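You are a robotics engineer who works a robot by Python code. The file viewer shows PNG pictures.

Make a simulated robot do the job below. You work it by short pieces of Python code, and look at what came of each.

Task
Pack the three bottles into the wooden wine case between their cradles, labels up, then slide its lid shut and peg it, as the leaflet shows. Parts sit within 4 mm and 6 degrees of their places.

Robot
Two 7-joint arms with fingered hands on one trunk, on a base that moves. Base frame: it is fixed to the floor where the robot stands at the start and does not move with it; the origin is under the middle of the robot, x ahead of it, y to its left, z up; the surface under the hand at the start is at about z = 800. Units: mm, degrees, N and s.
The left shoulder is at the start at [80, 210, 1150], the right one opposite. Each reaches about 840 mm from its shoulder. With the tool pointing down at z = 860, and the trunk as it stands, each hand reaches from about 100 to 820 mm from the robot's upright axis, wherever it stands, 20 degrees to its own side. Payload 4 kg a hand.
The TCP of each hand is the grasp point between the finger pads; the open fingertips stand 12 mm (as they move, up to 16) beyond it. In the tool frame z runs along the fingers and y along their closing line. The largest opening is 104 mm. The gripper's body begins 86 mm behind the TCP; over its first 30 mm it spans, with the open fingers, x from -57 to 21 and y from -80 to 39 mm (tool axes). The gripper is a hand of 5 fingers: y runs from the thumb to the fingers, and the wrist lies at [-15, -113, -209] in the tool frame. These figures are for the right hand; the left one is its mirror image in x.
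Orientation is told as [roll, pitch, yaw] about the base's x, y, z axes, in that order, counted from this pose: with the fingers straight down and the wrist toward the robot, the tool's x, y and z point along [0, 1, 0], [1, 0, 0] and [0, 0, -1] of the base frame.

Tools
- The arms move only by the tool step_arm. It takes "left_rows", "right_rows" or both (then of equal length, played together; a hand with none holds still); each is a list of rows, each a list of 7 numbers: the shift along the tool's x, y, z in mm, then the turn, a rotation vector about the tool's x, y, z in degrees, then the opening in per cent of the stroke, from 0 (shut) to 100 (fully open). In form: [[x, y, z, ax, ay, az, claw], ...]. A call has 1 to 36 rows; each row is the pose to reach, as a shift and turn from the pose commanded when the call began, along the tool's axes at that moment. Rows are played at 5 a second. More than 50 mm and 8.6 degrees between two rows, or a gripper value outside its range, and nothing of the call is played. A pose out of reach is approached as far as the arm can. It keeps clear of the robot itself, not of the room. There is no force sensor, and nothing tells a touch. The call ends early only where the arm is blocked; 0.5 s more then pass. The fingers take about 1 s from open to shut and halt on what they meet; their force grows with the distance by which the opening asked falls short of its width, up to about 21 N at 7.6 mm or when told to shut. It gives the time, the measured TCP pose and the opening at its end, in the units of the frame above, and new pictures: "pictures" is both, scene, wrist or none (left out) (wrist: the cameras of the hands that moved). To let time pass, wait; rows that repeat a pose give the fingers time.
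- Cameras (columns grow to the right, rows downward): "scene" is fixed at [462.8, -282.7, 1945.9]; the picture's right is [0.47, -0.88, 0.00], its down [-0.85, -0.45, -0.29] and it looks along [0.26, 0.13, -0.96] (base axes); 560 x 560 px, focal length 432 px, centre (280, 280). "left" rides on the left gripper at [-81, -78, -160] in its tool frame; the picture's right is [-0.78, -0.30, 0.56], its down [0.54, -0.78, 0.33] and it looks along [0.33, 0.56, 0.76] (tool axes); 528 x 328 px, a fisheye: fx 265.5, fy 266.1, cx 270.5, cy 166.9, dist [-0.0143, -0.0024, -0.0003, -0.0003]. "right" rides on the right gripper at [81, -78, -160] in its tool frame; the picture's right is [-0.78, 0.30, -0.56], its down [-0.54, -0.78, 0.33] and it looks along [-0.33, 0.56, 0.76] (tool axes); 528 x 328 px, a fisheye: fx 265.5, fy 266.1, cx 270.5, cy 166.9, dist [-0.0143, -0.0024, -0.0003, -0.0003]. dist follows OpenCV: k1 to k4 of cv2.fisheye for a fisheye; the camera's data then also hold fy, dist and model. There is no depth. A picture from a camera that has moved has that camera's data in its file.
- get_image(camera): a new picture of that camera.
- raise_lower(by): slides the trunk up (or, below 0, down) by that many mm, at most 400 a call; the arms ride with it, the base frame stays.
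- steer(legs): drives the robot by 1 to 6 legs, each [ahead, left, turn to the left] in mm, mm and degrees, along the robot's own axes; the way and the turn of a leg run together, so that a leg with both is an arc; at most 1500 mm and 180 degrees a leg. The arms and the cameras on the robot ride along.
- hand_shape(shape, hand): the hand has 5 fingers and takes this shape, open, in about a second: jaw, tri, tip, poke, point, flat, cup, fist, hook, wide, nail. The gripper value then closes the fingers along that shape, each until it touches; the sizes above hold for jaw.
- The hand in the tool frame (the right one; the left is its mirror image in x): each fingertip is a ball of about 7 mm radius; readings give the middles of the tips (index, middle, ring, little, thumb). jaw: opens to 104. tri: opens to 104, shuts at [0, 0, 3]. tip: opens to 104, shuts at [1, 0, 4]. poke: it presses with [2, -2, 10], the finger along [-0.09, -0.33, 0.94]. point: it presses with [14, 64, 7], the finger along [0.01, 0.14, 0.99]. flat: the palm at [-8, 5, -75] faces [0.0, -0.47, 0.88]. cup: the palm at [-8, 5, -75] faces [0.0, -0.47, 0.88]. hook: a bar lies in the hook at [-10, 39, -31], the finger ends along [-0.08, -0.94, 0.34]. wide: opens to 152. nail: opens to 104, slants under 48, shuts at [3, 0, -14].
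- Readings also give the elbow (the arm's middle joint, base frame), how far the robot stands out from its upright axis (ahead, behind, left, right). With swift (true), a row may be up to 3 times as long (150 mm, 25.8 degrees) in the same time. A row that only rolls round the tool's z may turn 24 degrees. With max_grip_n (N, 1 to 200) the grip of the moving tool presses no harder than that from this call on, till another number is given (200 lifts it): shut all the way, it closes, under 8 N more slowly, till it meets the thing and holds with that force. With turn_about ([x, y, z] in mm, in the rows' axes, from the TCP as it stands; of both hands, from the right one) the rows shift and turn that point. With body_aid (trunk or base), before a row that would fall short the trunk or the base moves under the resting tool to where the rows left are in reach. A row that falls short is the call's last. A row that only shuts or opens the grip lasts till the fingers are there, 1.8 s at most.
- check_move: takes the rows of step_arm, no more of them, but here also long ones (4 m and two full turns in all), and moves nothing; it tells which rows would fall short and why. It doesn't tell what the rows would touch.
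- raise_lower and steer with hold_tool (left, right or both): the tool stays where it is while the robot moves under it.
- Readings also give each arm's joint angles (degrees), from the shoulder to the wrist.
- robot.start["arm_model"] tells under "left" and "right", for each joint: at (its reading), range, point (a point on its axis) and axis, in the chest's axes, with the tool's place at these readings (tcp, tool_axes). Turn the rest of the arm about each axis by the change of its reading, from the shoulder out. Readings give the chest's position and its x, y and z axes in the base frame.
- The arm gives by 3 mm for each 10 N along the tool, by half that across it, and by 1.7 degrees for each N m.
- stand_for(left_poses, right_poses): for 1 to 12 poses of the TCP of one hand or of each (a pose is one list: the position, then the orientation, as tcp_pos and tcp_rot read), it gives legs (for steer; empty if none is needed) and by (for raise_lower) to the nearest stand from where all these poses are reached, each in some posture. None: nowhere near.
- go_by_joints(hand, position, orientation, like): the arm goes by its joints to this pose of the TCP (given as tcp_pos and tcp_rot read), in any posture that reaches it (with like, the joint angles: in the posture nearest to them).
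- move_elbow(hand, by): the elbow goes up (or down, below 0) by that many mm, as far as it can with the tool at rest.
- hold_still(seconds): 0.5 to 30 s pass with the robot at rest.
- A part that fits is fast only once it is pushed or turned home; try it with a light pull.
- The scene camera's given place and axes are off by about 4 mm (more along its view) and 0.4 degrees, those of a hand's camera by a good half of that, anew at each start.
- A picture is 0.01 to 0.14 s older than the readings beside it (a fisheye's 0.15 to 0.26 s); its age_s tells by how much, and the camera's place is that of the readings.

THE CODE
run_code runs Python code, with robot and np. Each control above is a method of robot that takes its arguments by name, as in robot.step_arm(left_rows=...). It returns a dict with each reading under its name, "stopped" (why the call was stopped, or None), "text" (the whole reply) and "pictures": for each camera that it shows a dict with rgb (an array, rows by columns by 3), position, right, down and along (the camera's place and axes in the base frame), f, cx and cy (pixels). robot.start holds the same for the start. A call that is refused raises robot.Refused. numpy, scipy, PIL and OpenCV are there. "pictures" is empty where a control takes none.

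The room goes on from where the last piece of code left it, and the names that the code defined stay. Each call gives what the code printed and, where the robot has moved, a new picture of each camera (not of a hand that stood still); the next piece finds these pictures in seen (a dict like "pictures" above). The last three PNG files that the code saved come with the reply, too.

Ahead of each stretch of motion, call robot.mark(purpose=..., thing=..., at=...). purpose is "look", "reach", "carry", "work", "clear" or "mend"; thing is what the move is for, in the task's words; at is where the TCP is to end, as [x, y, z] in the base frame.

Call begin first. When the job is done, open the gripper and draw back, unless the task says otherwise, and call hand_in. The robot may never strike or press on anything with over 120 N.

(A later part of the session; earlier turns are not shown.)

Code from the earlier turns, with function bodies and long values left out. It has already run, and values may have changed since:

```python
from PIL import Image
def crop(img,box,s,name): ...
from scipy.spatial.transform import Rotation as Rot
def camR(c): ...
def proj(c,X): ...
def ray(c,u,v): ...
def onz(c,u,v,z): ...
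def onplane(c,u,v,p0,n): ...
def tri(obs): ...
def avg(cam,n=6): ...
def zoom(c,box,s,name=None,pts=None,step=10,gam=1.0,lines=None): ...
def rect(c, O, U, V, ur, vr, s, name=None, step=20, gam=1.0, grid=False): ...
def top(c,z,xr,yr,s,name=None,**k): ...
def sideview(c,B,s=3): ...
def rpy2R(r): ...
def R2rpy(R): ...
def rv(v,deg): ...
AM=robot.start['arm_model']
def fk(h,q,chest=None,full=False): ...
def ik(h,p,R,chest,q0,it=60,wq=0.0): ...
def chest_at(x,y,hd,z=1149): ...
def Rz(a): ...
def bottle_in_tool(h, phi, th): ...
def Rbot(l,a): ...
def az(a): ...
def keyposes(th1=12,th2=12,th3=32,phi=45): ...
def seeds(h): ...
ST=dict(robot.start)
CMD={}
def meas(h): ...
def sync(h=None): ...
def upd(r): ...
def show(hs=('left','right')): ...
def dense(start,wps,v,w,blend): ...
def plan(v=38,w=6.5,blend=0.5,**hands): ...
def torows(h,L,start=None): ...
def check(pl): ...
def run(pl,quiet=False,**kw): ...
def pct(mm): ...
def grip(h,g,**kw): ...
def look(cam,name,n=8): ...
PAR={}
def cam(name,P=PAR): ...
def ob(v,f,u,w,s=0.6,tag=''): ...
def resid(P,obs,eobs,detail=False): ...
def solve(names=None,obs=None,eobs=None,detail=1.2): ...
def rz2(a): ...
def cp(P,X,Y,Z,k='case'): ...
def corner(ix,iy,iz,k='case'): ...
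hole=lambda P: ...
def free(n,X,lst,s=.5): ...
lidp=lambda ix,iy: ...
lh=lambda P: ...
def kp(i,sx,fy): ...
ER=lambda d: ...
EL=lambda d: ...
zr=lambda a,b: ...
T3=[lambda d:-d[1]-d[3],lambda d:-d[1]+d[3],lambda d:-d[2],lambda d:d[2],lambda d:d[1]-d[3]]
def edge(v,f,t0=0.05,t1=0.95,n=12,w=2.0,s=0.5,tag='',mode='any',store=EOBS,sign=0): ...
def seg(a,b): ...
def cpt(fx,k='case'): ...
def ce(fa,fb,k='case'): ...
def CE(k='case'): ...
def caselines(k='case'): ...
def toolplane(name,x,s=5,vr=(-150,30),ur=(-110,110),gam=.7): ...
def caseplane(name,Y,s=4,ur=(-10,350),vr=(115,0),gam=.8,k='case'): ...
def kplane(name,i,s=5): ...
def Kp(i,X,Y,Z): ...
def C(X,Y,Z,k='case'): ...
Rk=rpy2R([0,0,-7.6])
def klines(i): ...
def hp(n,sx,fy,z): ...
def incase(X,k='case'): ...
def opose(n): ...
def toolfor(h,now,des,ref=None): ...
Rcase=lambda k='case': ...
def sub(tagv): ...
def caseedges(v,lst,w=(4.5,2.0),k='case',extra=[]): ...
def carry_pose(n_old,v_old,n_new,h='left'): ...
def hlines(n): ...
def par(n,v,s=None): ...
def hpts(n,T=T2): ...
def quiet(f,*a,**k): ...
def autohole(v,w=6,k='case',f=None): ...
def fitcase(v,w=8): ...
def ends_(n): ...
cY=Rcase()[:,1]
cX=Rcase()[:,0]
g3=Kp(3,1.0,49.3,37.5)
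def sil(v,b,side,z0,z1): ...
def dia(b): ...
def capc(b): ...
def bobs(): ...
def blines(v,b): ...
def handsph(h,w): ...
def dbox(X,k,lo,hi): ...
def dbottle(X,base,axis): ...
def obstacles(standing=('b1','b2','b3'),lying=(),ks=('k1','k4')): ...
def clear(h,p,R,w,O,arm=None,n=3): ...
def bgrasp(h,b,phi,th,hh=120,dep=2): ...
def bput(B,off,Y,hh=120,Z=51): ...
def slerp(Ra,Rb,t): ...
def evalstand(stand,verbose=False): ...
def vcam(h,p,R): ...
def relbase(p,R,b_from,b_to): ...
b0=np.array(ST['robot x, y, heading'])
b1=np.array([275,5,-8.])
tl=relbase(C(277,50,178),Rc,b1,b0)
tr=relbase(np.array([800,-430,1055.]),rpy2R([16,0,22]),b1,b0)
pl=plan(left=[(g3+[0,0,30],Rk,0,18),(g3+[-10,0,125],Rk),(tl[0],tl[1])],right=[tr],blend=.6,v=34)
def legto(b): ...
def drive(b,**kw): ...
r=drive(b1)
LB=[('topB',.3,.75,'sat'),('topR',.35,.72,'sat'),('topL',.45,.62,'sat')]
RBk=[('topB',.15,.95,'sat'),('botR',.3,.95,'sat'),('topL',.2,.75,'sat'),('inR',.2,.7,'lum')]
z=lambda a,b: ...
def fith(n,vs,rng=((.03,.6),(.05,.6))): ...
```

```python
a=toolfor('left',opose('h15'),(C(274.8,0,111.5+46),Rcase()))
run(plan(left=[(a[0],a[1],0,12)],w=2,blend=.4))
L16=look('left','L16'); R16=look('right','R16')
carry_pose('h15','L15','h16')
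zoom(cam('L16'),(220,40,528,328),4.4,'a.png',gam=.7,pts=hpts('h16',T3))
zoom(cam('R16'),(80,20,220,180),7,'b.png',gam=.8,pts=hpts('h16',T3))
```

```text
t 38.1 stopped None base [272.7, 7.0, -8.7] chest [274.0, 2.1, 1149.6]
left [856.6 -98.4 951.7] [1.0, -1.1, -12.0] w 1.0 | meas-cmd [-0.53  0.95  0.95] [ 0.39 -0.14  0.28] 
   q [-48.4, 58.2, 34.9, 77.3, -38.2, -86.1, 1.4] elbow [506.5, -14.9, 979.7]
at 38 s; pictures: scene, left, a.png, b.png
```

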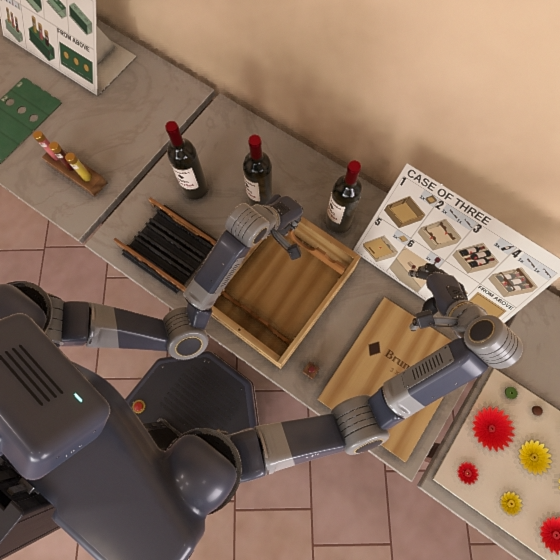

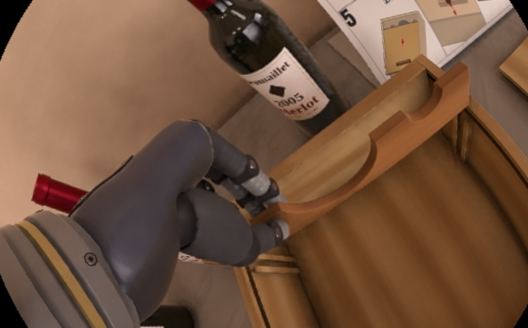

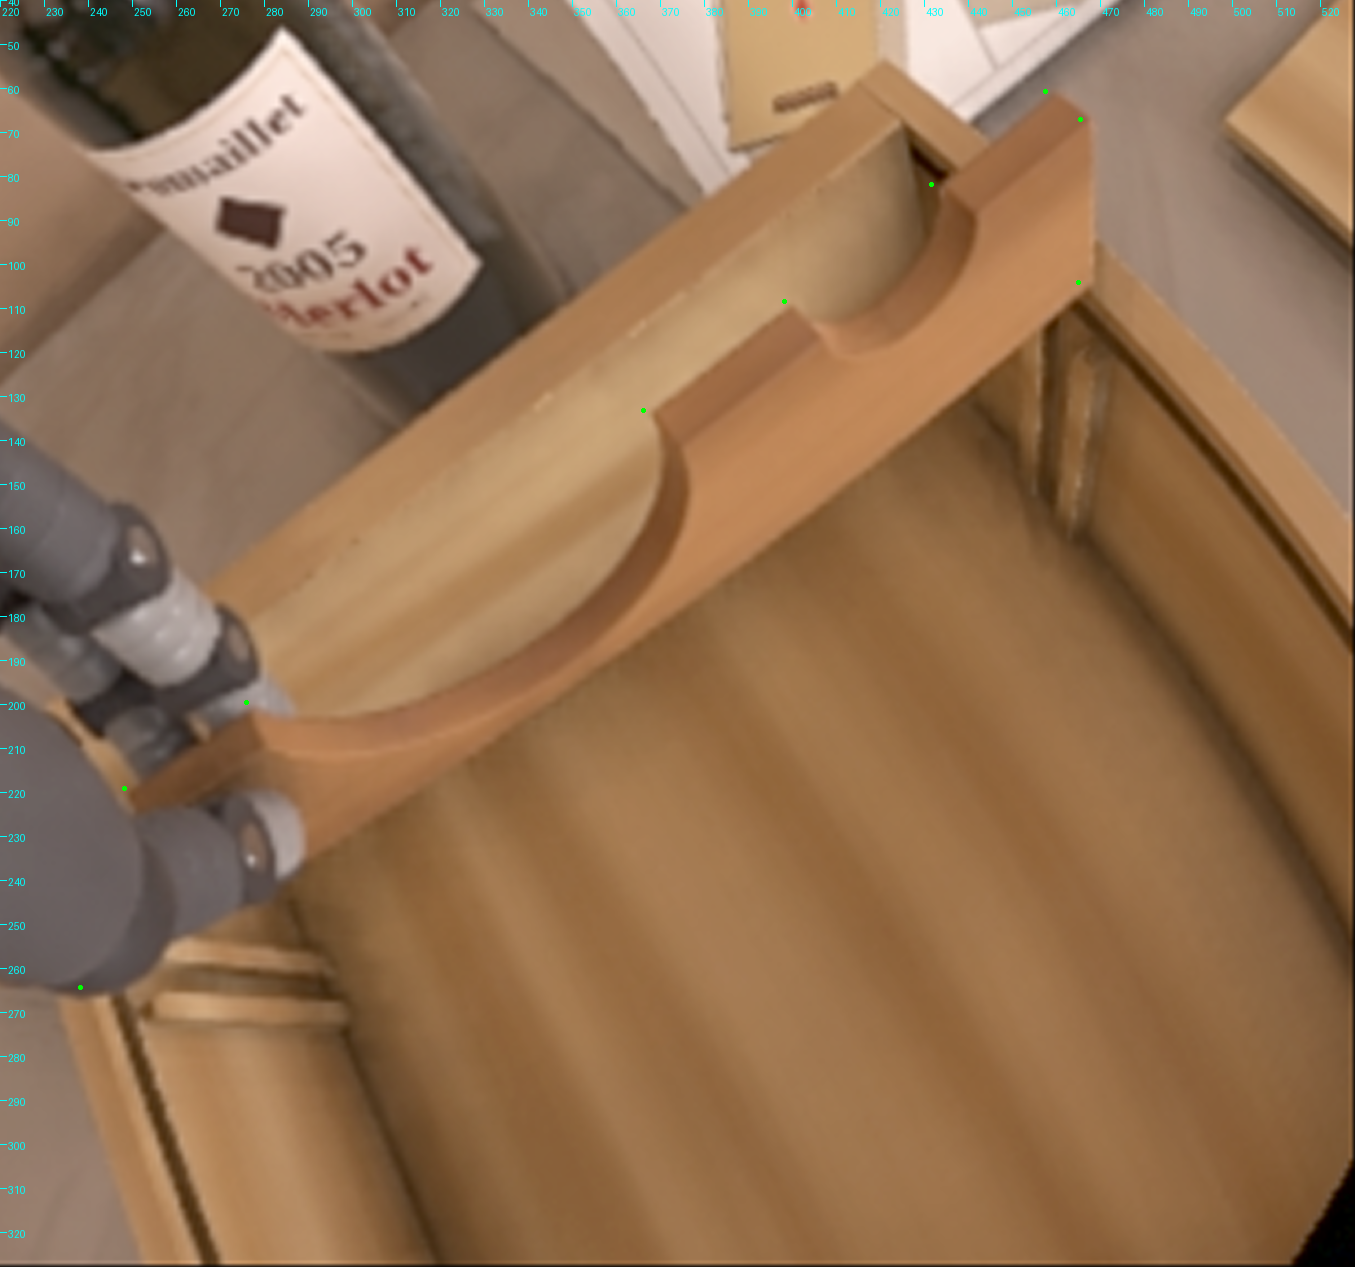

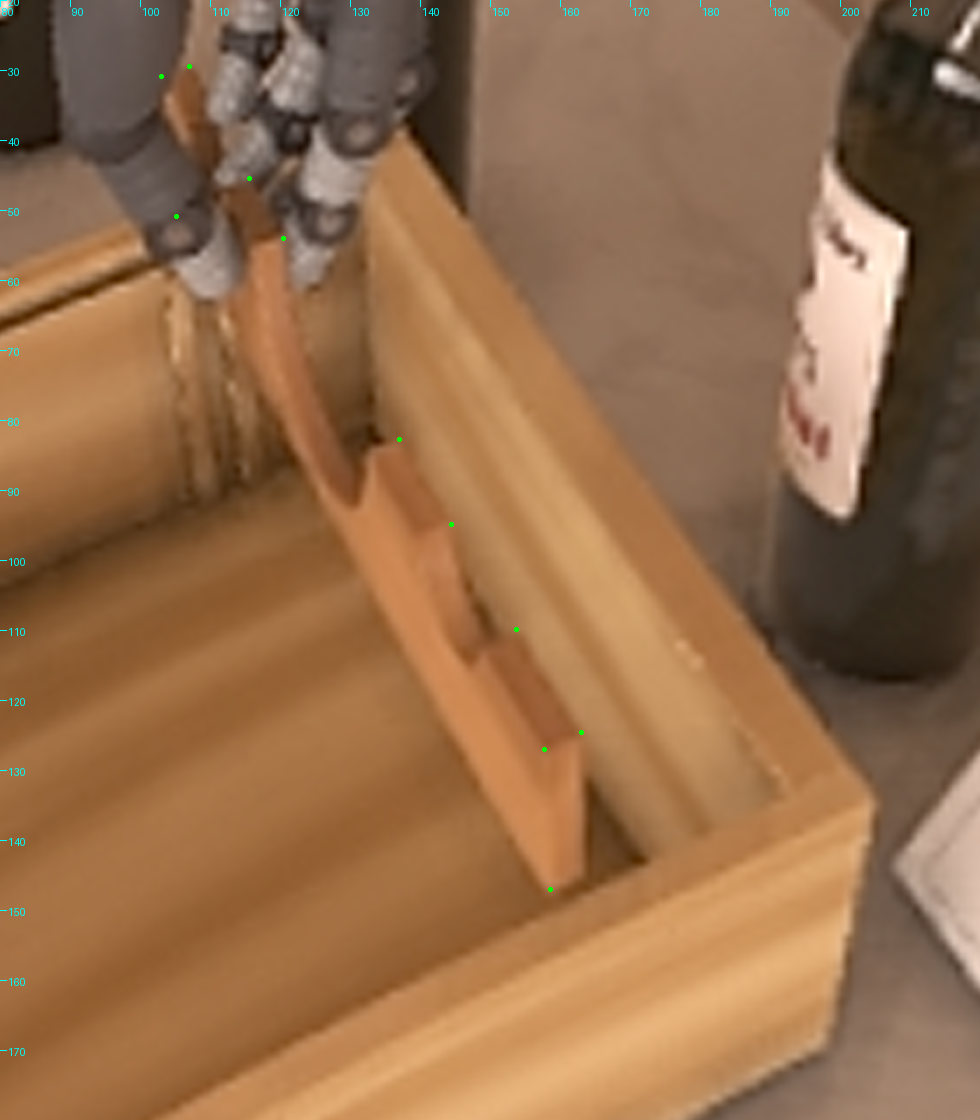

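```python
z=lambda a,b:(220+a/4.4,40+b/4.4)
ob('L16',dia('b3'),*z(250,223),.5,'dia3'); ob('L16',corner(1,-1,1),*z(885,59),.5,'BR')
LB=[('topB',.3,.92,'sat'),('topR',.45,.72,'sat'),('topL',.45,.65,'sat')]
caseedges('L16',LB,w=(5,3,2))
ob('R16',corner(1,-1,1),80+876/7,20+801/7,.6,'BR')
caseedges('R16',[('topB',.15,.95,'sat'),('botR',.3,.95,'sat'),('topL',.2,.7,'sat'),('inR',.2,.7,'lum')])
for sx,f,zz,a in [(1,ER,0,(1057,95)),(-1,ER,0,(1092,123)),(-1,ER,1,(1091,285)),(1,T3[0],0,(941,186)),(1,T3[1],0,(795,305)),(1,T3[2],0,(651,413)),(1,T3[3],0,(254,709)),(-1,T3[3],0,(265,744)),(1,T3[4],0,(128,793))]:
    ob('L16',hp('h16',sx,f,zz),*z(*a),.6,'h')
z=lambda a,b:(80+a/7,20+b/7)
for sx,f,zz,a in [(1,ER,0,(582,735)),(-1,ER,0,(545,752)),(-1,ER,1,(550,892)),(1,ER,1,(585,874)),(1,T3[0],0,(511,637)),(1,T3[2],0,(398,441)),(1,T3[3],0,(280,238)),(1,EL,0,(190,66))]:
    ob('R16',hp('h16',sx,f,zz),*z(*a),.7,'h')
fith('h16',['L16','R16'])
```

```text
no edge L16 topL
rms 0.38522992207010587
no edge L16 topL
rms 0.38309497315273167
L16 topB edge mean -0.05 sd 0.41 n 12
L16 topR edge mean 0.08 sd 0.00 n 4
L16 topL edge mean -0.00 sd 0.00 n 2
rms 0.37233255814837946
L16 [ 0.52 -0.03  0.2   0.01 -0.07 -0.08]
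rms 0.17677525119688695
R16 topB edge mean -0.06 sd 0.05 n 12
R16 botR edge mean 0.01 sd 0.08 n 12
R16 topL edge mean -0.12 sd 0.07 n 12
R16 inR edge mean 0.11 sd 0.05 n 12
rms 0.17547928050580658
R16 [-0.21  0.82 -0.19 -0.07  0.04  0.01]
rms 0.3281786314746623
[ 846.22 -148.26  960.56    0.06    0.08   -9.04] [0.43 0.3  0.45 0.26 0.33 0.17]
[ 274.37 -122.18  158.2 ] [ 274.31 -122.14  112.27]
[274.6  121.68 158.45] [274.54 121.73 112.52]
L16 hbot edge mean -0.01 sd 0.08 n 12
R16 hbot edge mean 0.01 sd 0.12 n 12
at 38 s; pictures: none, as the robot has not moved
```

```python
p,R,g=CMD['left']
run(plan(left=[(p+cY*0.2+cX*.3+[0,0,-40],R,0,8)],blend=.4))
L17=look('left','L17',4); R17=look('right','R17',4)
zoom(cam('L17'),(220,40,528,328),4.4,'a.png',gam=.7)
zoom(cam('R17'),(80,20,220,180),7,'b.png',gam=.8)
```

```text
t 39.9 stopped None base [272.7, 7.0, -8.7] chest [274.0, 2.1, 1149.6]
left [857.2 -99.3 911. ] [1.0, -1.1, -12.0] w 1.5 | meas-cmd [-0.26 -0.1   0.25] [ 0.39 -0.14  0.28] 
   q [-48.9, 53.2, 35.9, 76.8, -36.1, -81.5, 3.2] elbow [496.7, -2.1, 955.8]
at 40 s; pictures: scene, left, a.png, b.png
```

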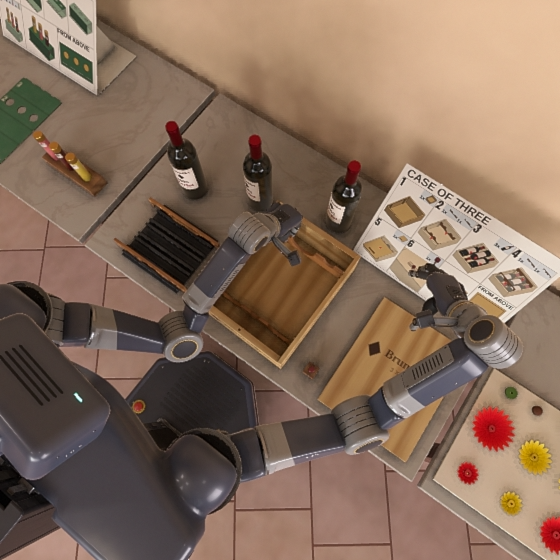

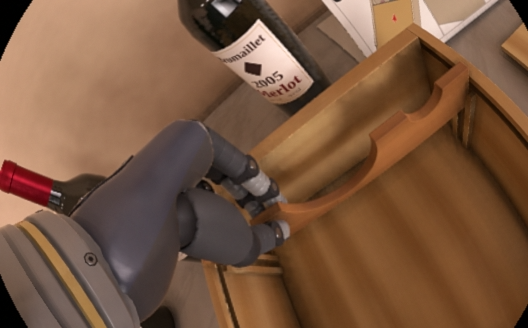

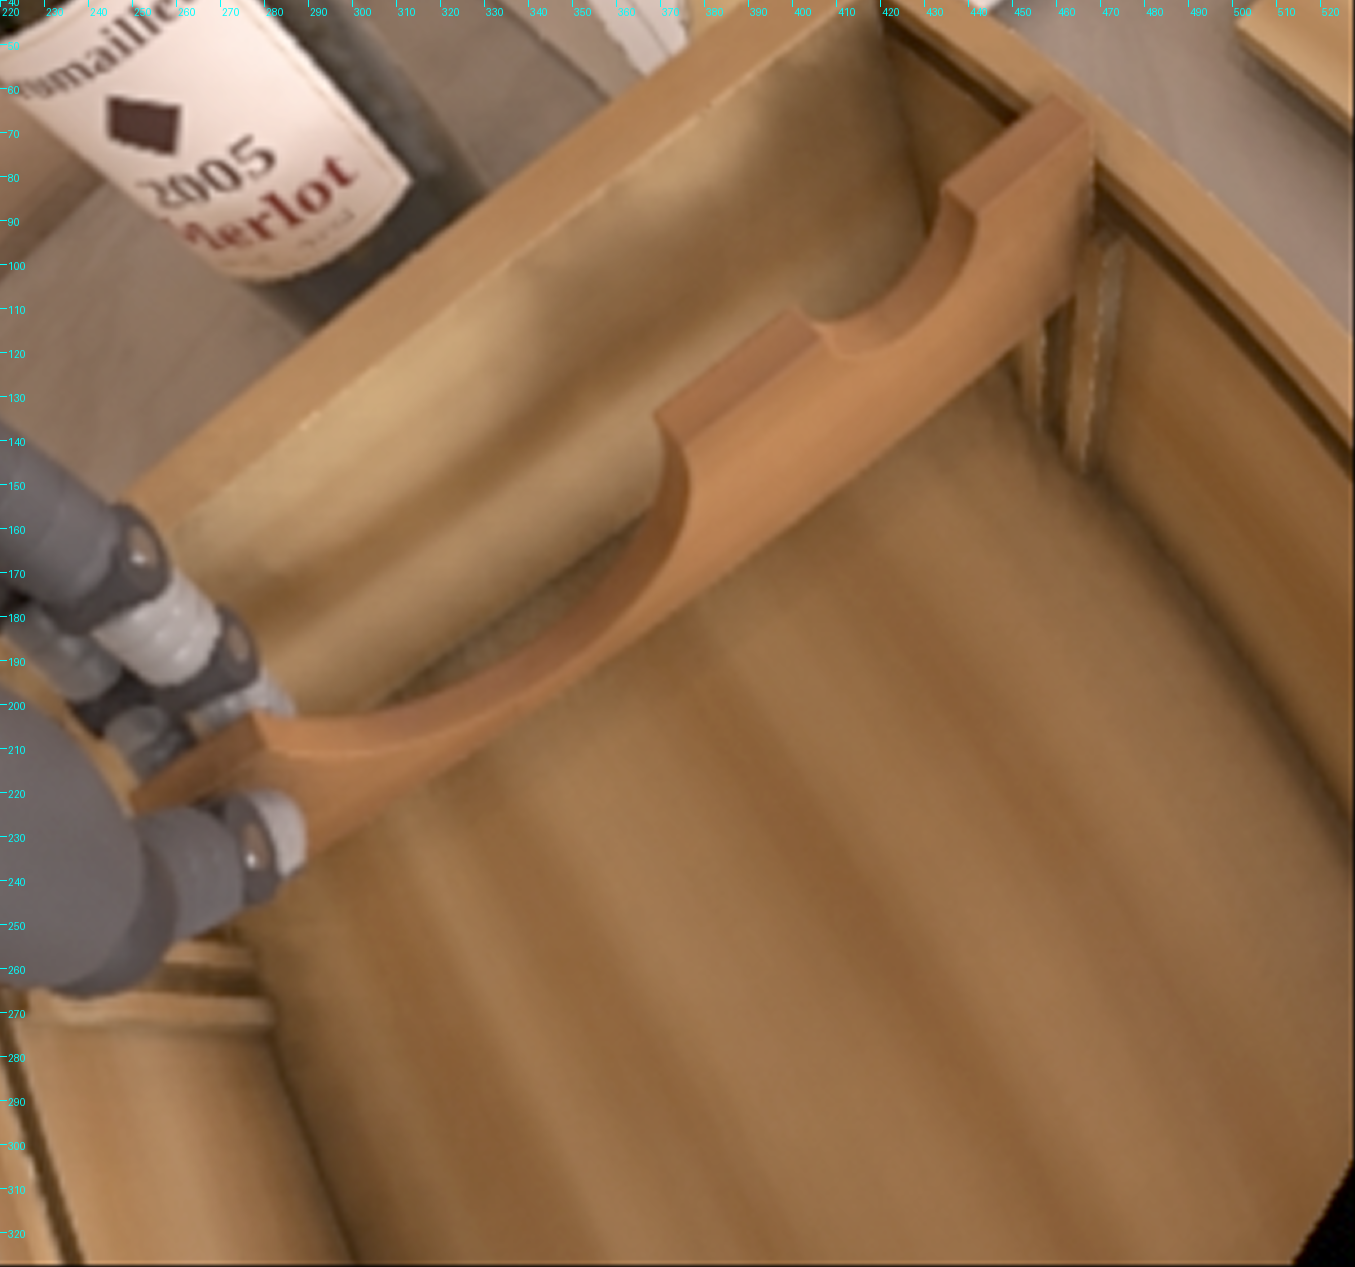

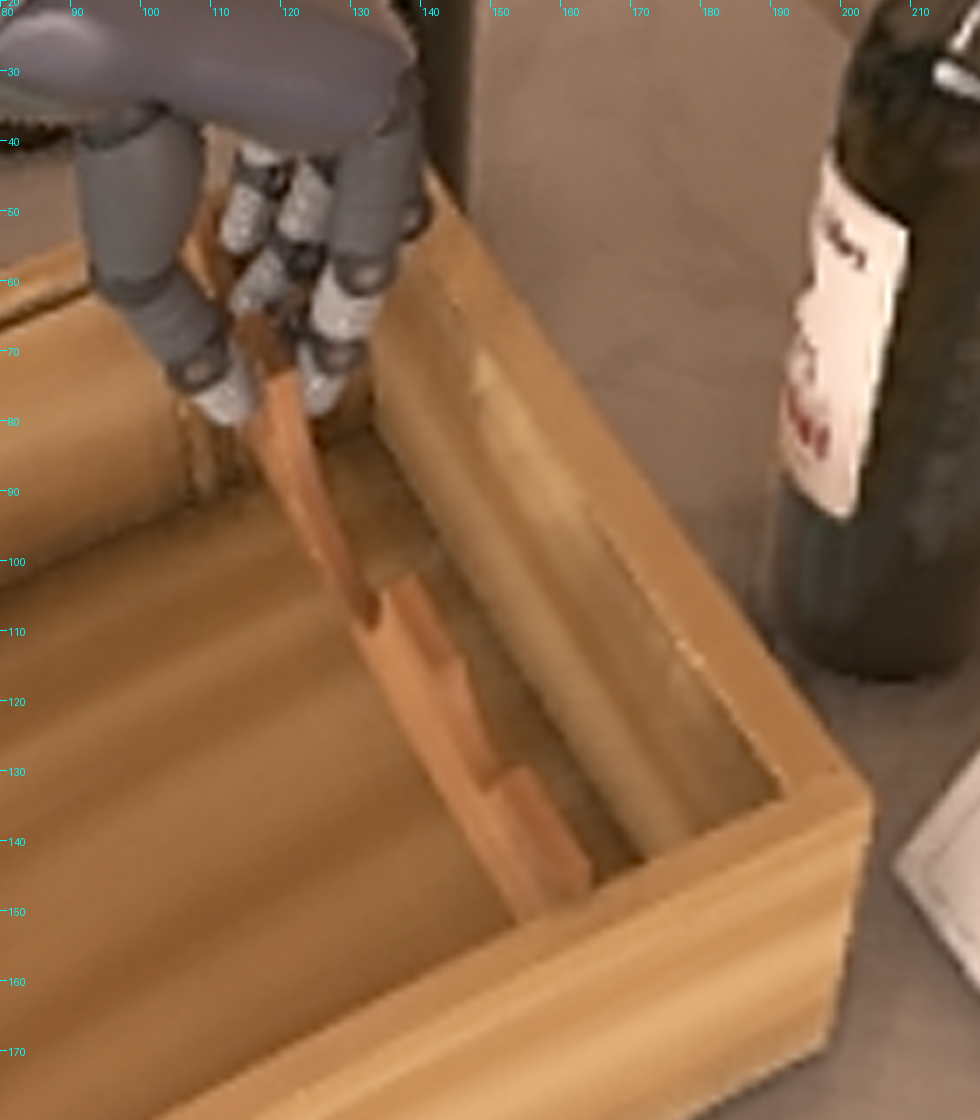

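```python
p,R,g=CMD['left']
run(plan(left=[(p+[0,0,-64.5],R,0,11)],blend=.4))
L18=look('left','L18',4); R18=look('right','R18',4)
zoom(cam('L18'),(220,40,528,328),4.4,'a.png',gam=.6)
zoom(cam('R18'),(80,20,220,180),7,'b.png',gam=.8)
```

```text
t 41.9 stopped None base [272.7, 7.0, -8.7] chest [273.9, 2.2, 1149.5]
left [856.6 -98.8 845.6] [0.9, -1.1, -12.0] w 1.5 | meas-cmd [-0.86  0.4  -0.65] [ 0.29 -0.12  0.28] 
   q [-50.0, 46.5, 38.7, 74.2, -33.9, -72.9, 5.9] elbow [479.5, 19.0, 931.2]
at 42 s; pictures: scene, left, a.png, b.png
```

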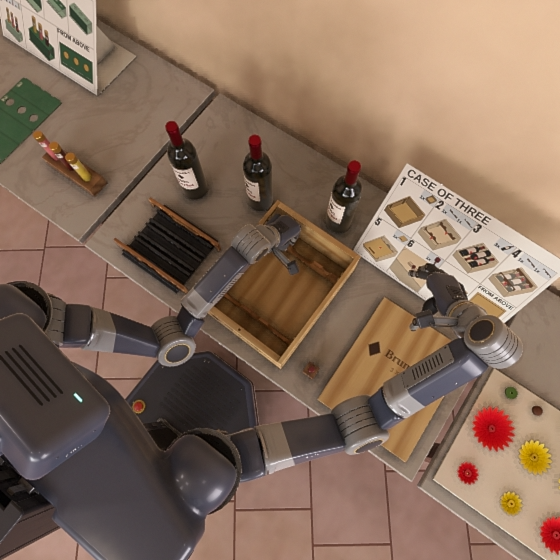

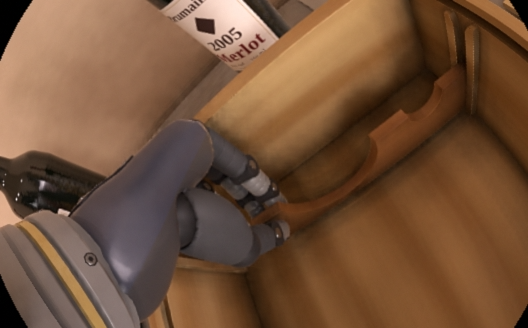

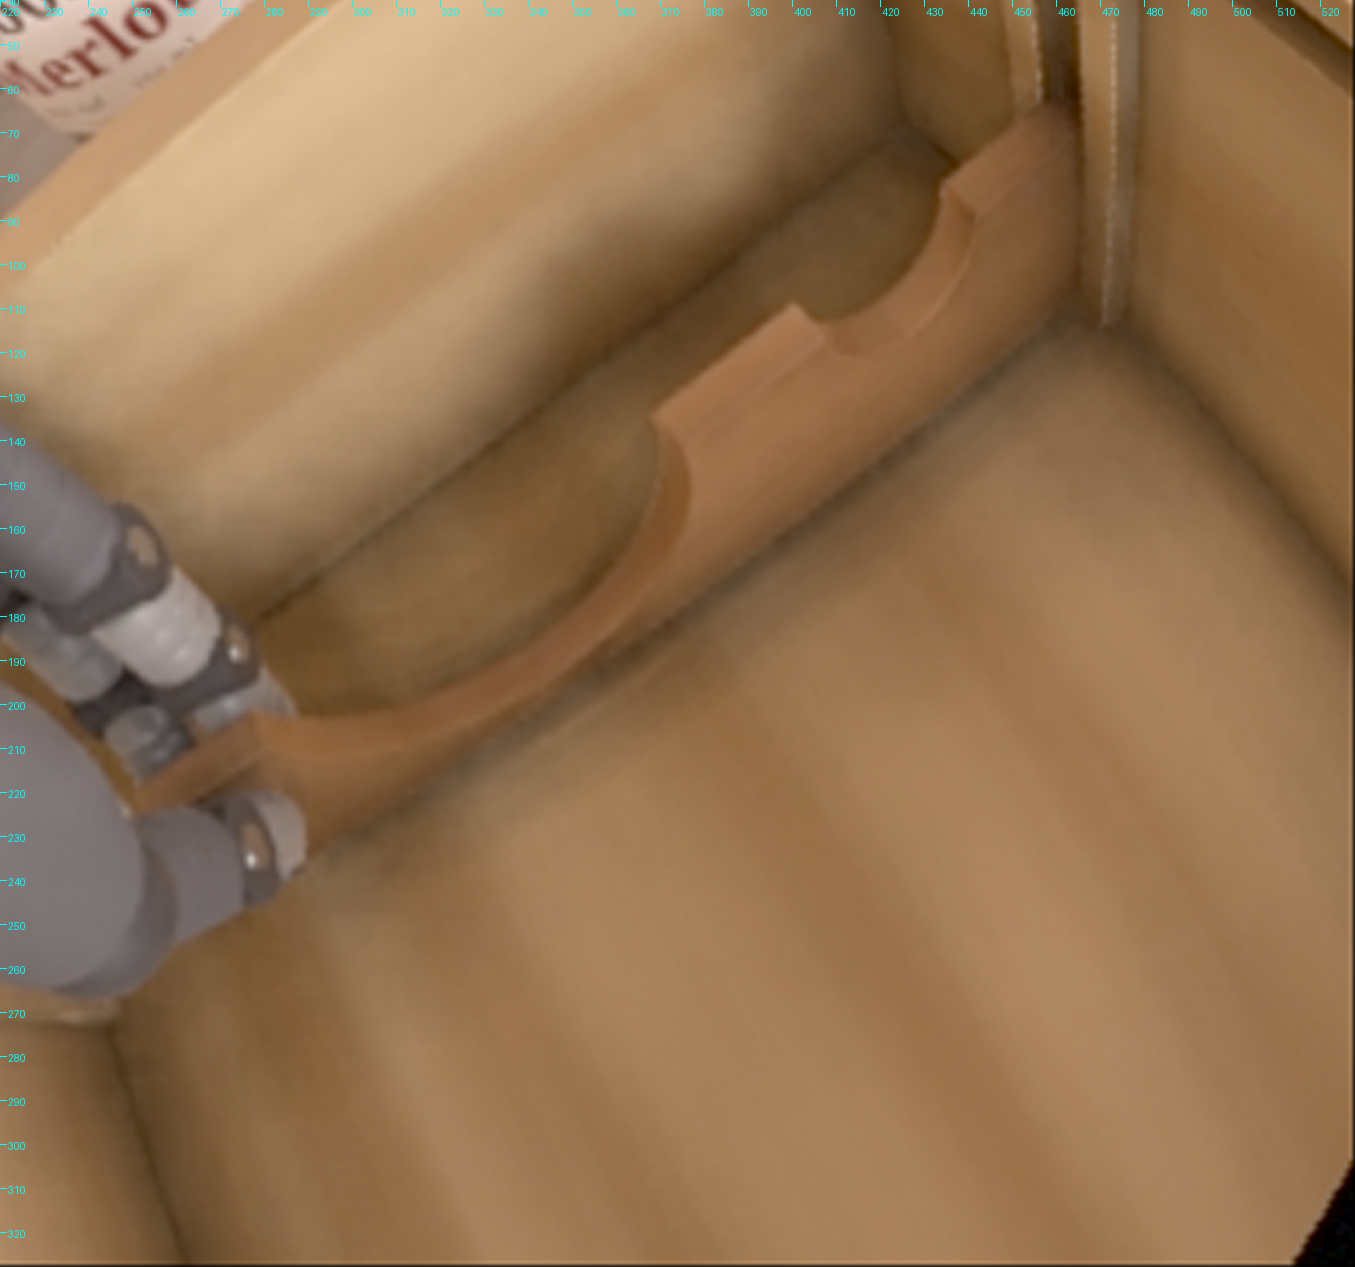

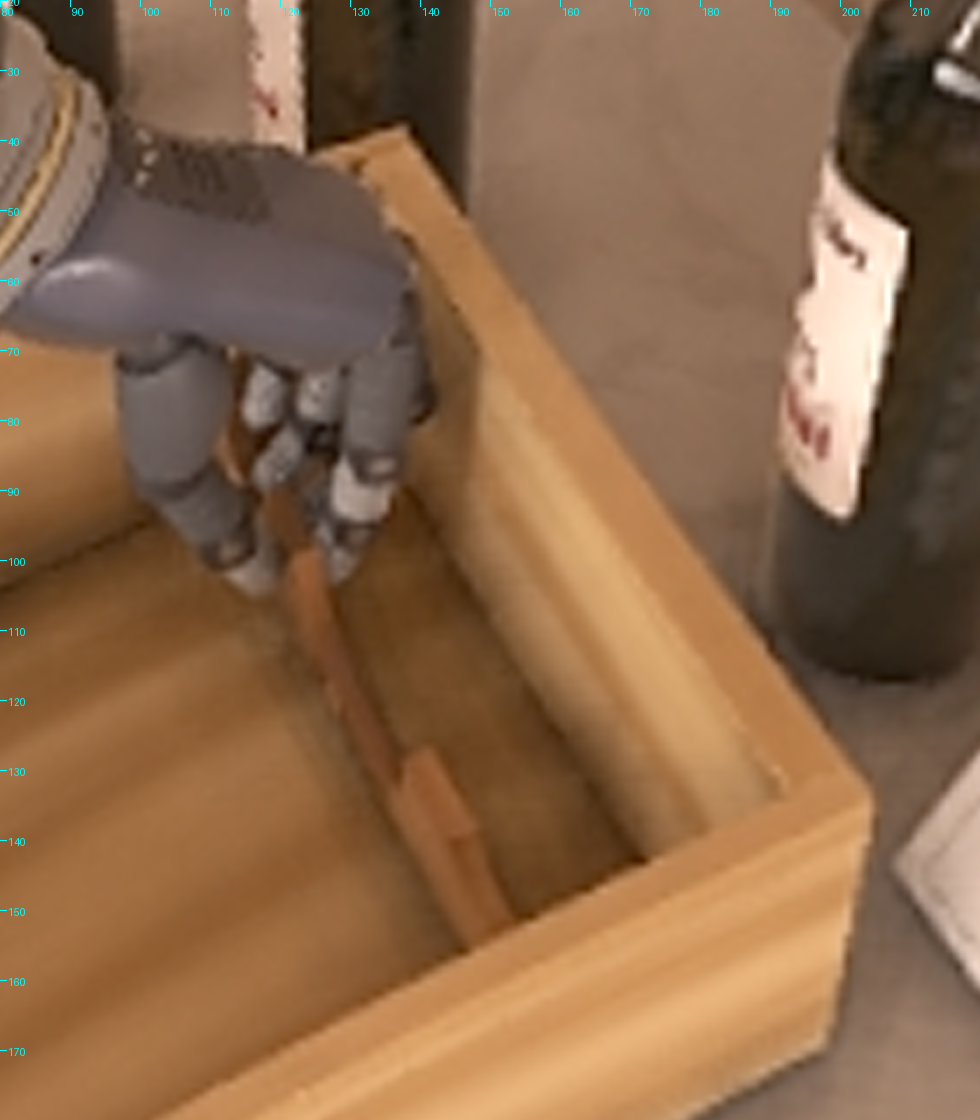

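```python
def chestnow(): return np.array(ST['chest position'],float),np.array(ST['chest axes'],float).T
def swivel(h,p,R,ch,q0,n=25,step=6):
    out=[]
    q1,e,ea=ik(h,p,R,ch,q0,30); rng=np.array(AM[h]['range'])
    if e>2 or ea>1: return []
    for sgn in(1,-1):
        q=q1.copy(); prev=None
        for i in range(n):
            pp,RR,P,A=fk(h,q,ch,True); J=np.vstack([np.cross(A,pp-P).T,200*A.T]); nv=np.linalg.svd(J)[2][-1]
            if prev is None: nv=nv*sgn*np.sign(nv[2])
            elif nv@prev<0: nv=-nv
            prev=nv; q=q+step*nv
            for k in range(3):
                pp,RR,P,A=fk(h,q,ch,True); J=np.vstack([np.cross(A,pp-P).T,200*A.T])
                q=q+np.degrees(np.linalg.pinv(J)@np.r_[p-pp,200*Rot.from_matrix(R@RR.T).as_rotvec()])
            if (q<rng[:,0]).any() or (q>rng[:,1]).any(): break
            out.append((sgn*(i+1),q.copy()))
    out.append((0,q1)); return [q for i,q in sorted(out,key=lambda x:x[0])]
def armclear(h,q,ch,O):
    P=fk(h,q,ch,True)[2]; A=np.vstack([np.linspace(P[3],P[5],10),np.linspace(P[1],P[3],6)])
    return min((round(float((f(A)-50).min())),k) for k,f in O.items()),P[3].round()
O=obstacles(('b2','b3'))
for stand,th in [((273,7,-8.7,1150),10),((273,7,-8.7,1190),15),((285,90,-8.7,1200),10),((285,120,-8.7,1230),10)]:
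    ch=chest_at(*stand); p,R,B,off=bgrasp('right','b1',45,th); print(stand,th)
    for q in swivel('right',p,R,ch,np.array([-66,42,32,54,-92,-23,158.]))[::4]: print('   ',q.round(),armclear('right',q,ch,O))
```

```text
(273, 7, -8.7, 1150) 10
    [-39.  50. -38.  42. -54. -41. 171.] ((-15, 'wallL'), array([ 514., -111.,  947.]))
    [-46.  48. -19.  42. -65. -36. 166.] ((-18, 'wallL'), array([488., -91., 935.]))
    [-53.  47.   0.  42. -76. -31. 163.] ((-13, 'wallL'), array([464., -69., 930.]))
    [-60.  48.  19.  42. -89. -26. 162.] ((-2, 'wallL'), array([443., -45., 934.]))
    [ -66.   50.   36.   42. -103.  -21.  163.] ((11, 'wallL'), array([426., -21., 945.]))
    [ -70.   53.   50.   42. -120.  -17.  168.] ((24, 'wallL'), array([415.,  -1., 960.]))
(273, 7, -8.7, 1190) 15
    [-39.  52. -44.  37. -49. -41. 171.] ((16, 'wallL'), array([ 520., -110.,  994.]))
    [-44.  49. -25.  37. -60. -37. 167.] ((11, 'wallL'), array([496., -94., 980.]))
    [-51.  47.  -6.  37. -72. -33. 163.] ((11, 'wallL'), array([473., -74., 973.]))
    [-57.  48.  12.  37. -85. -28. 161.] ((16, 'wallL'), array([453., -53., 974.]))
    [-63.  49.  30.  37. -99. -24. 162.] ((26, 'wallL'), array([436., -30., 982.]))
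    [ -67.   52.   46.   37. -116.  -19.  165.] ((37, 'wallL'), array([424., -10., 995.]))
(285, 90, -8.7, 1200) 10
    [-25.  36. -42.  56. -59. -36. 171.] ((-12, 'wallL'), array([492., -95., 950.]))
    [-34.  33. -22.  56. -67. -31. 166.] ((-11, 'wallL'), array([467., -72., 939.]))
    [-44.  32.  -3.  56. -74. -25. 162.] ((-3, 'wallL'), array([445., -47., 935.]))
    [-55.  32.  16.  56. -82. -20. 159.] ((10, 'wallL'), array([426., -21., 937.]))
    [-64.  35.  35.  56. -91. -14. 158.] ((24, 'wallL'), array([410.,   8., 945.]))
    [ -71.   39.   50.   56. -106.   -9.  162.] ((38, 'wallL'), array([399.,  35., 958.]))
(285, 120, -8.7, 1230) 10
    [-36.  28. -13.  56. -79. -24. 172.] ((5, 'wallL'), array([443., -45., 958.]))
    [-47.  28.   7.  56. -87. -19. 170.] ((15, 'wallL'), array([426., -20., 957.]))
    [-57.  30.  26.  56. -94. -13. 167.] ((27, 'wallL'), array([411.,   7., 961.]))
at 42 s; pictures: none, as the robot has not moved
```

```python
robot.mark(purpose='clear',thing='lower back cradle',at=list(map(float,CMD['left'][0]+[0,0,130])))
grip('left',pct(16),quiet=True)
def trunk(by,**kw):
    off={h:(CMD[h][0]-meas(h)[0],CMD[h][1]@meas(h)[1].T) for h in CMD}
    r=upd(robot.raise_lower(by=by,**kw))
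    for h in CMD:
        p,R=meas(h); CMD[h]=(p+off[h][0],off[h][1]@R,CMD[h][2])
    show(); return r
trunk(40)
TH1=17
pb1,Rb1,B1,off1=bgrasp('right','b1',45,TH1,hh=120,dep=2)
pb2,Rb2,B2,off2=bgrasp('left','b2',45,10,hh=120,dep=2)
p,R,g=CMD['left']
park=np.array([740,420,1090.])
plL=[(p+[-3,0,75],R,pct(16),30),(np.array([790,-30,1050.]),slerp(R,Rb2,.1),pct(30)),(np.array([710,200,1090.]),slerp(R,Rb2,.55),pct(70)),(park,Rb2,100)]
pl=plan(left=plL,right=[(np.array([780,-330,1110.]),slerp(CMD['right'][1],Rb1,.4))],blend=.7)
check(pl)
O=obstacles()
print(min((clear('left',p,R,g*1.04,O,n=1)[0],i) for i,(p,R,g) in enumerate(pl['left']) if i>3))
print(min((clear('right',p,R,g*1.04,O,n=1)[0],i) for i,(p,R,g) in enumerate(pl['right'])))
print(onz(cam('S1'),40,137,930),onz(cam('S1'),95,190,802),onz(cam('S1'),97,95,802))
```

```text
t 44.5 stopped None base [272.7, 7.0, -8.7] chest [275.0, 0.1, 1187.7]
left [858.2 -99.4 885.6] [0.9, -1.1, -11.9] w 17.2 | meas-cmd [-0.06 -0.2  -1.35] [ 0.29 -0.12  0.28] 
   q [-50.0, 46.7, 38.7, 74.2, -34.0, -73.1, 5.9] elbow [480.1, 18.5, 970.0]
right [ 797.7 -432.3 1093.9] [15.9, 0.0, 21.8] w 103.4 | meas-cmd [-2.3   1.56 -1.1 ] [-0.17 -0.1   0.  ] 
   q [39.1, 76.9, -18.9, 52.4, 62.0, -106.4, -27.6] elbow [511.1, -435.1, 1100.1]
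22 rows: left hand would fall short: row 15, 16, 17, 18, 19, 20, 21, 22 (row 15: the arm would meet the robot's body; short by 4.0 mm and 1.0 degrees; another posture of the arm reaches the last pose; with body_aid the robot looks for a place from which the rows are in reach)
left fingertips at the last pose, as now bent (base frame): [[754.0, 419.0, 1095.0], [754.0, 422.0, 1079.0], [751.0, 429.0, 1063.0], [750.0, 443.0, 1051.0], [724.0, 412.0, 1090.0]]
right fingertips at the last pose, as now bent (base frame): [[834.0, -325.0, 1118.0], [836.0, -337.0, 1107.0], [836.0, -353.0, 1100.0], [833.0, -377.0, 1105.0], [718.0, -326.0, 1100.0]]
((72.0, 'wallL', 10), 4)
((192.7, 'wallR', 20), 21)
[787.34 632.26 930.  ] [757.08 491.8  802.  ] [1038.96  681.07  802.  ]
at 44 s; pictures: scene, right, left
```

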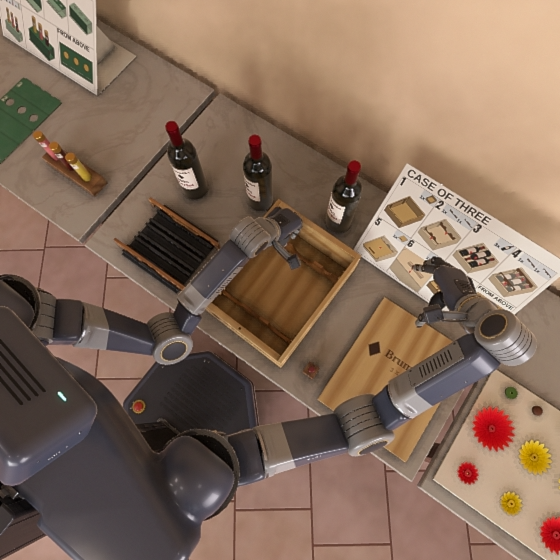

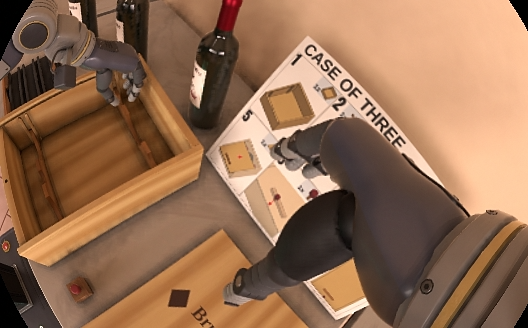

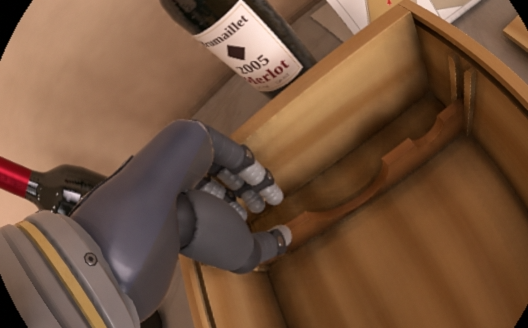

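```python
p,R,g=CMD['left']
def tryL(wps):
    pl=plan(left=wps,blend=.7); r=robot.check_move(left_rows=torows('left',pl['left'])); print(len(pl['left']),r['text'].split('\n')[0][:330], min((clear('left',p,R,g*1.04,O,n=1)[0],i) for i,(p,R,g) in enumerate(pl['left']) if i>3)); return pl
w0=(p+[-3,0,75],R,pct(16),30)
Rp=Rz(25)@Rb2
for R_end,mid,fr,end in [(Rb2,[790,200,1110],.55,[780,430,1100]),(Rp,[780,200,1100],.55,[790,430,1100]),(Rp,[780,200,1100],.8,[800,460,1080]),(Rb2,[790,150,1110],.9,[790,430,1100]),(Rb2,[780,250,1080],.3,[790,450,1080])]:
    tryL([w0,(np.array([800,-30,1050.]),slerp(R,R_end,.15),pct(30)),(np.array(mid,float),slerp(R,R_end,fr),pct(70)),(np.array(end,float),R_end,100)])
ch=chestnow()
for q in swivel('left',np.array([780,430,1100.]),Rb2,ch,np.array([-10,50,60,80,30,-80,0.]))[::4]: print(q.round(),fk('left',q,ch,True)[2][3].round())
```

```text
21 left hand would fall short: row 18, 19, 20, 21 (row 18: the arm would meet the robot's body; short by 35.0 mm and 6.0 degrees; another posture of the arm reaches the last pose; with body_aid the robot looks for a place from which the rows are in reach) ((42.8, 'b1', 16), 12)
22 every row is in reach ((57.6, 'b1', 0), 14)
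25 every row is in reach ((58.8, 'b1', 0), 16)
26 every row is in reach ((43.4, 'b1', 5), 18)
26 every row is in reach ((41.5, 'b1', 17), 12)
[105.  80. -90.  72. 163. -59.  -5.] [ 327.  488. 1135.]
[104.  71. -78.  72. 147. -63.   4.] [ 334.  477. 1087.]
[101.  63. -64.  72. 131. -69.  11.] [ 351.  459. 1043.]
[ 96.  55. -50.  72. 118. -76.  16.] [ 378.  438. 1007.]
[ 88.  50. -33.  72. 106. -84.  20.] [412. 415. 982.]
[ 78.  47. -16.  72.  95. -91.  21.] [447. 392. 968.]
[ 68.  46.   1.  72.  84. -99.  21.] [484. 370. 964.]
[  58.   47.   19.   72.   74. -106.   19.] [521. 350. 970.]
[  49.   51.   35.   72.   62. -113.   16.] [558. 331. 985.]
at 44 s; pictures: scene
```

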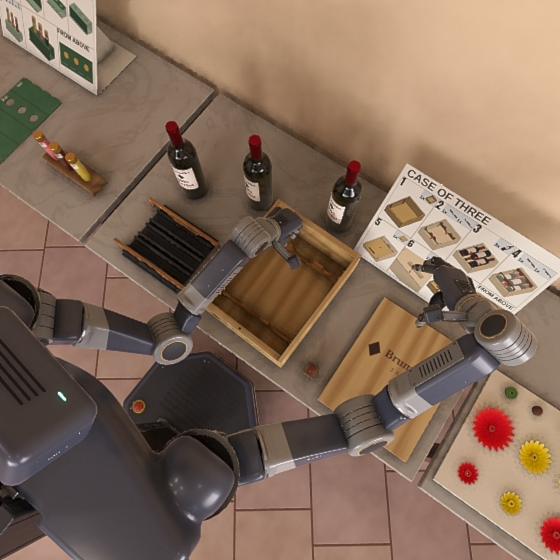

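```python
robot.mark(purpose='reach',thing='first bottle',at=list(map(float,pb1)))
plL=[w0,(np.array([800,-30,1050.]),slerp(R,Rp,.15),pct(30)),(np.array([780,200,1100.]),slerp(R,Rp,.55),pct(70)),(np.array([790,440,1100.]),Rp,100)]
pl=plan(left=plL,right=[(np.array([780,-300,1100.]),slerp(CMD['right'][1],Rb1,.5))],blend=.7)
check(pl); run(pl)
```

```text
22 rows: every row is in reach
left fingertips at the last pose, as now bent (base frame): [[802.0, 446.0, 1106.0], [801.0, 449.0, 1089.0], [796.0, 453.0, 1073.0], [788.0, 466.0, 1061.0], [778.0, 426.0, 1100.0]]
right fingertips at the last pose, as now bent (base frame): [[834.0, -301.0, 1109.0], [835.0, -313.0, 1097.0], [834.0, -328.0, 1088.0], [828.0, -351.0, 1091.0], [719.0, -289.0, 1089.0]]
t 49.9 stopped None base [272.7, 7.0, -8.7] chest [274.2, 2.1, 1189.4]
left [ 788.1  440.  1101. ] [-79.8, 0.0, 42.8] w 99.0 | meas-cmd [-1.9  0.   1. ] [0.15 0.14 0.1 ] 
   q [26.0, 102.3, 115.9, 96.6, -31.5, -111.2, -38.9] elbow [662.2, 271.4, 1259.5]
right [ 777.  -297.5 1099.8] [43.9, -8.0, -8.2] w 103.4 | meas-cmd [-3.   2.5 -0.2] [-0.65 -0.04  0.29] 
   q [34.4, 47.8, -9.5, 95.9, 60.1, -96.0, 20.5] elbow [472.7, -356.0, 973.6]
at 50 s; pictures: scene, right, left
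```

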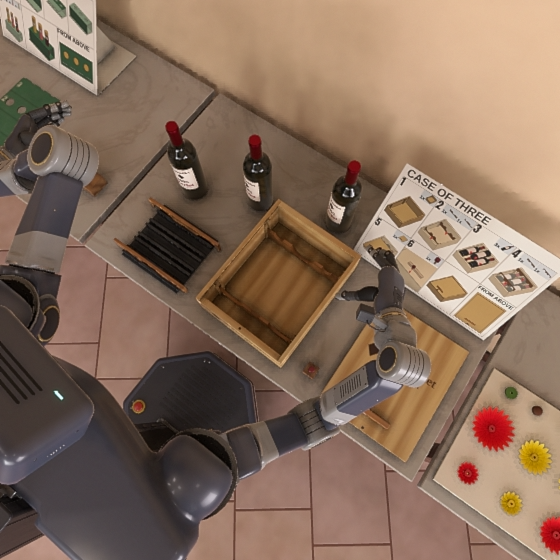

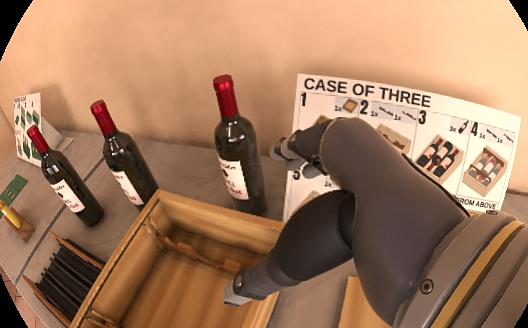

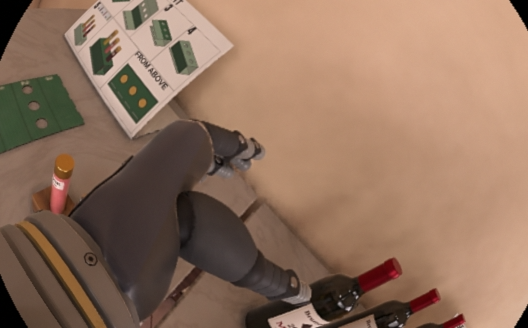

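```python
R19=look('right','R19'); S19=look('scene','S19')
p,R,g=CMD['right']
pre=pb1-Rb1[:,2]*75
print(pb1,pre,R2rpy(Rb1))
pl=plan(right=[(np.array([770,-60,1075.]),slerp(R,Rb1,.6)),(pre-Rb1[:,2]*50+[0,0,15],Rb1),(pre,Rb1,100,25)],blend=.7)
check(pl)
def simarm(h,L,O,q=None):
    q=np.array(ST[h+'_joint angles']) if q is None else q; ch=chestnow(); worst=(1e9,)
    for i,(p,R,g) in enumerate(L):
        q,e,ea=ik(h,p,R,ch,q,10); a,el=armclear(h,q,ch,O); c=clear(h,p,R,g*1.04,O,n=1)[0]
        if i%3==0 or i==len(L)-1: print(i,q.round(),'e%.0f'%e,'elb',el,a,c)
    return q
q=simarm('right',pl['right']+[(pb1,Rb1,100)],O)
zoom(cam('R19'),(280,60,528,230),5.5,'a.png',gam=1.2)
```

```text
[899.58 230.92 922.61] [854.48 175.16 944.54] [ 73.    -0.   -38.97]
18 rows: every row is in reach
right fingertips at the last pose, as now bent (base frame): [[899.0, 142.0, 946.0], [897.0, 139.0, 930.0], [892.0, 132.0, 915.0], [876.0, 115.0, 906.0], [806.0, 214.0, 940.0]]
0 [ 37.  48. -14.  95.  62. -93.  22.] e0 elb [ 463. -371.  976.] (125, 'wallR') (173.8, 'wallR', 20)
3 [ 33.  38. -23. 110.  53. -83.  40.] e0 elb [ 441. -336.  943.] (101, 'wallR') (150.7, 'b3', 0)
6 [ 20.  27. -32. 120.  26. -71.  64.] e0 elb [ 421. -283.  915.] (68, 'wallR') (157.1, 'b3', 10)
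9 [  1.  22. -38. 112.  -5. -58.  90.] e0 elb [ 412. -245.  905.] (60, 'wallR') (100.6, 'wallL', 15)
12 [-19.  26. -37.  92. -31. -51. 123.] e0 elb [ 436. -207.  913.] (48, 'wallF') (53.6, 'b2', 0)
15 [-38.  33. -22.  70. -47. -44. 140.] e0 elb [ 449. -150.  927.] (20, 'wallL') (55.0, 'b2', 11)
18 [-57.  49.  10.  37. -79. -30. 156.] e0 elb [458. -56. 976.] (20, 'wallL') (15.0, 'b1', 20)
at 50 s; pictures: scene, a.png
```

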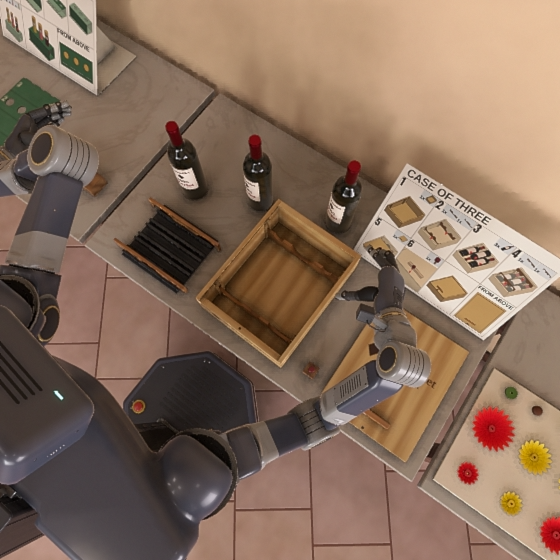

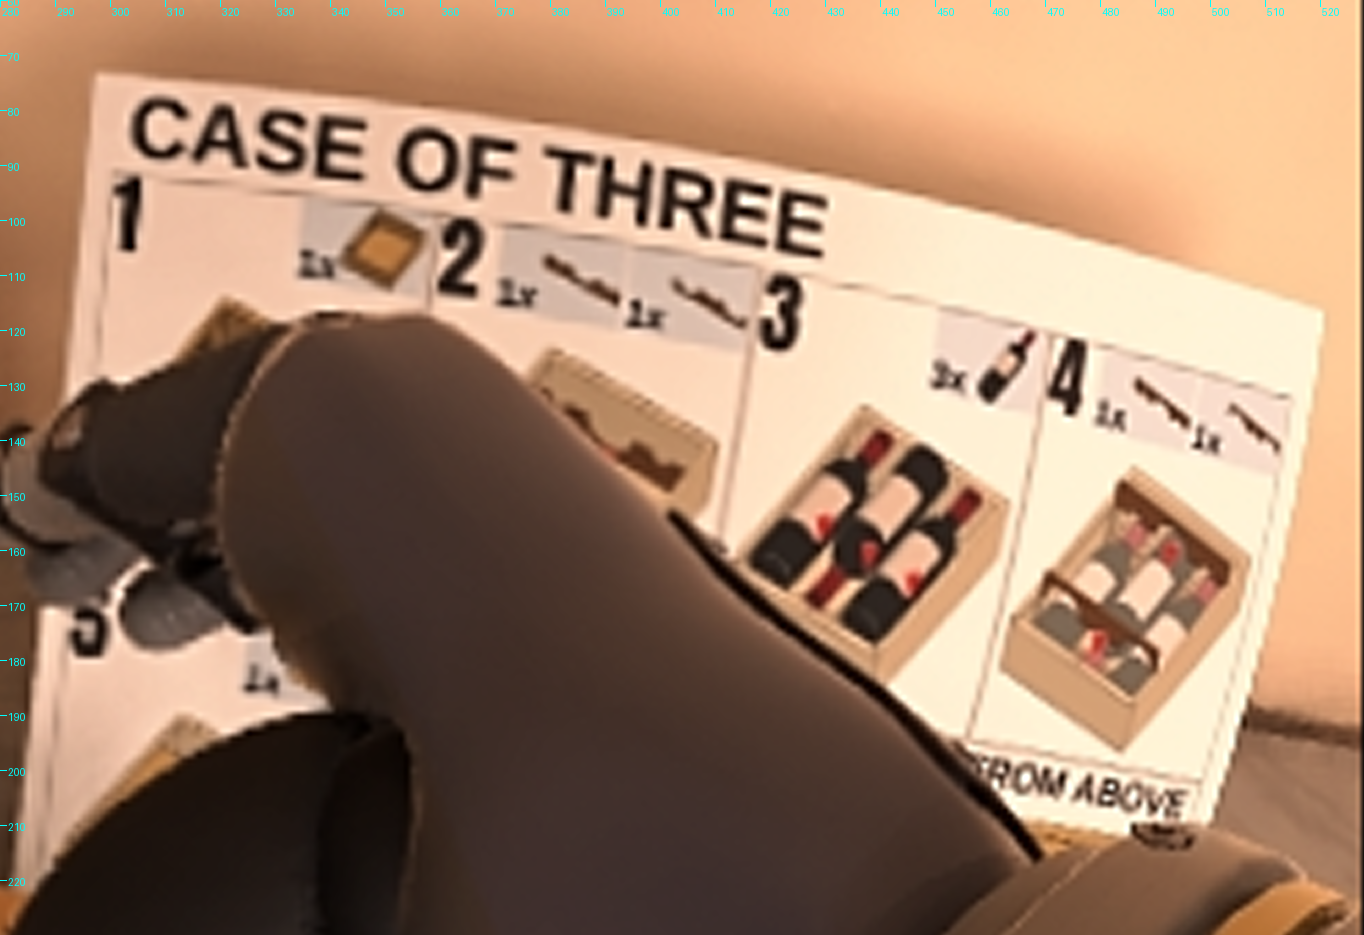

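```python
run(pl)
R20=look('right','R20'); S20=look('scene','S20')
zoom(cam('R20'),(100,0,460,328),3.5,'a.png',gam=.8,lines=blines('R20','b1'),pts=[dia('b1')(PAR)])
print(armclear('right',ST['right_joint angles'],chestnow(),O))
```

```text
t 54.4 stopped None base [272.7, 7.0, -8.7] chest [273.7, 5.2, 1189.6]
right [851.5 175.4 939.8] [72.5, -0.2, -38.8] w 103.4 | meas-cmd [-2.98  0.24 -4.74] [-0.51  0.16  0.17] 
   q [-35.4, 34.1, -28.9, 67.0, -46.9, -45.5, 144.3] elbow [460.5, -156.0, 932.6]
((14, 'wallL'), array([ 460., -153.,  932.]))
at 54 s; pictures: scene, right, a.png
```

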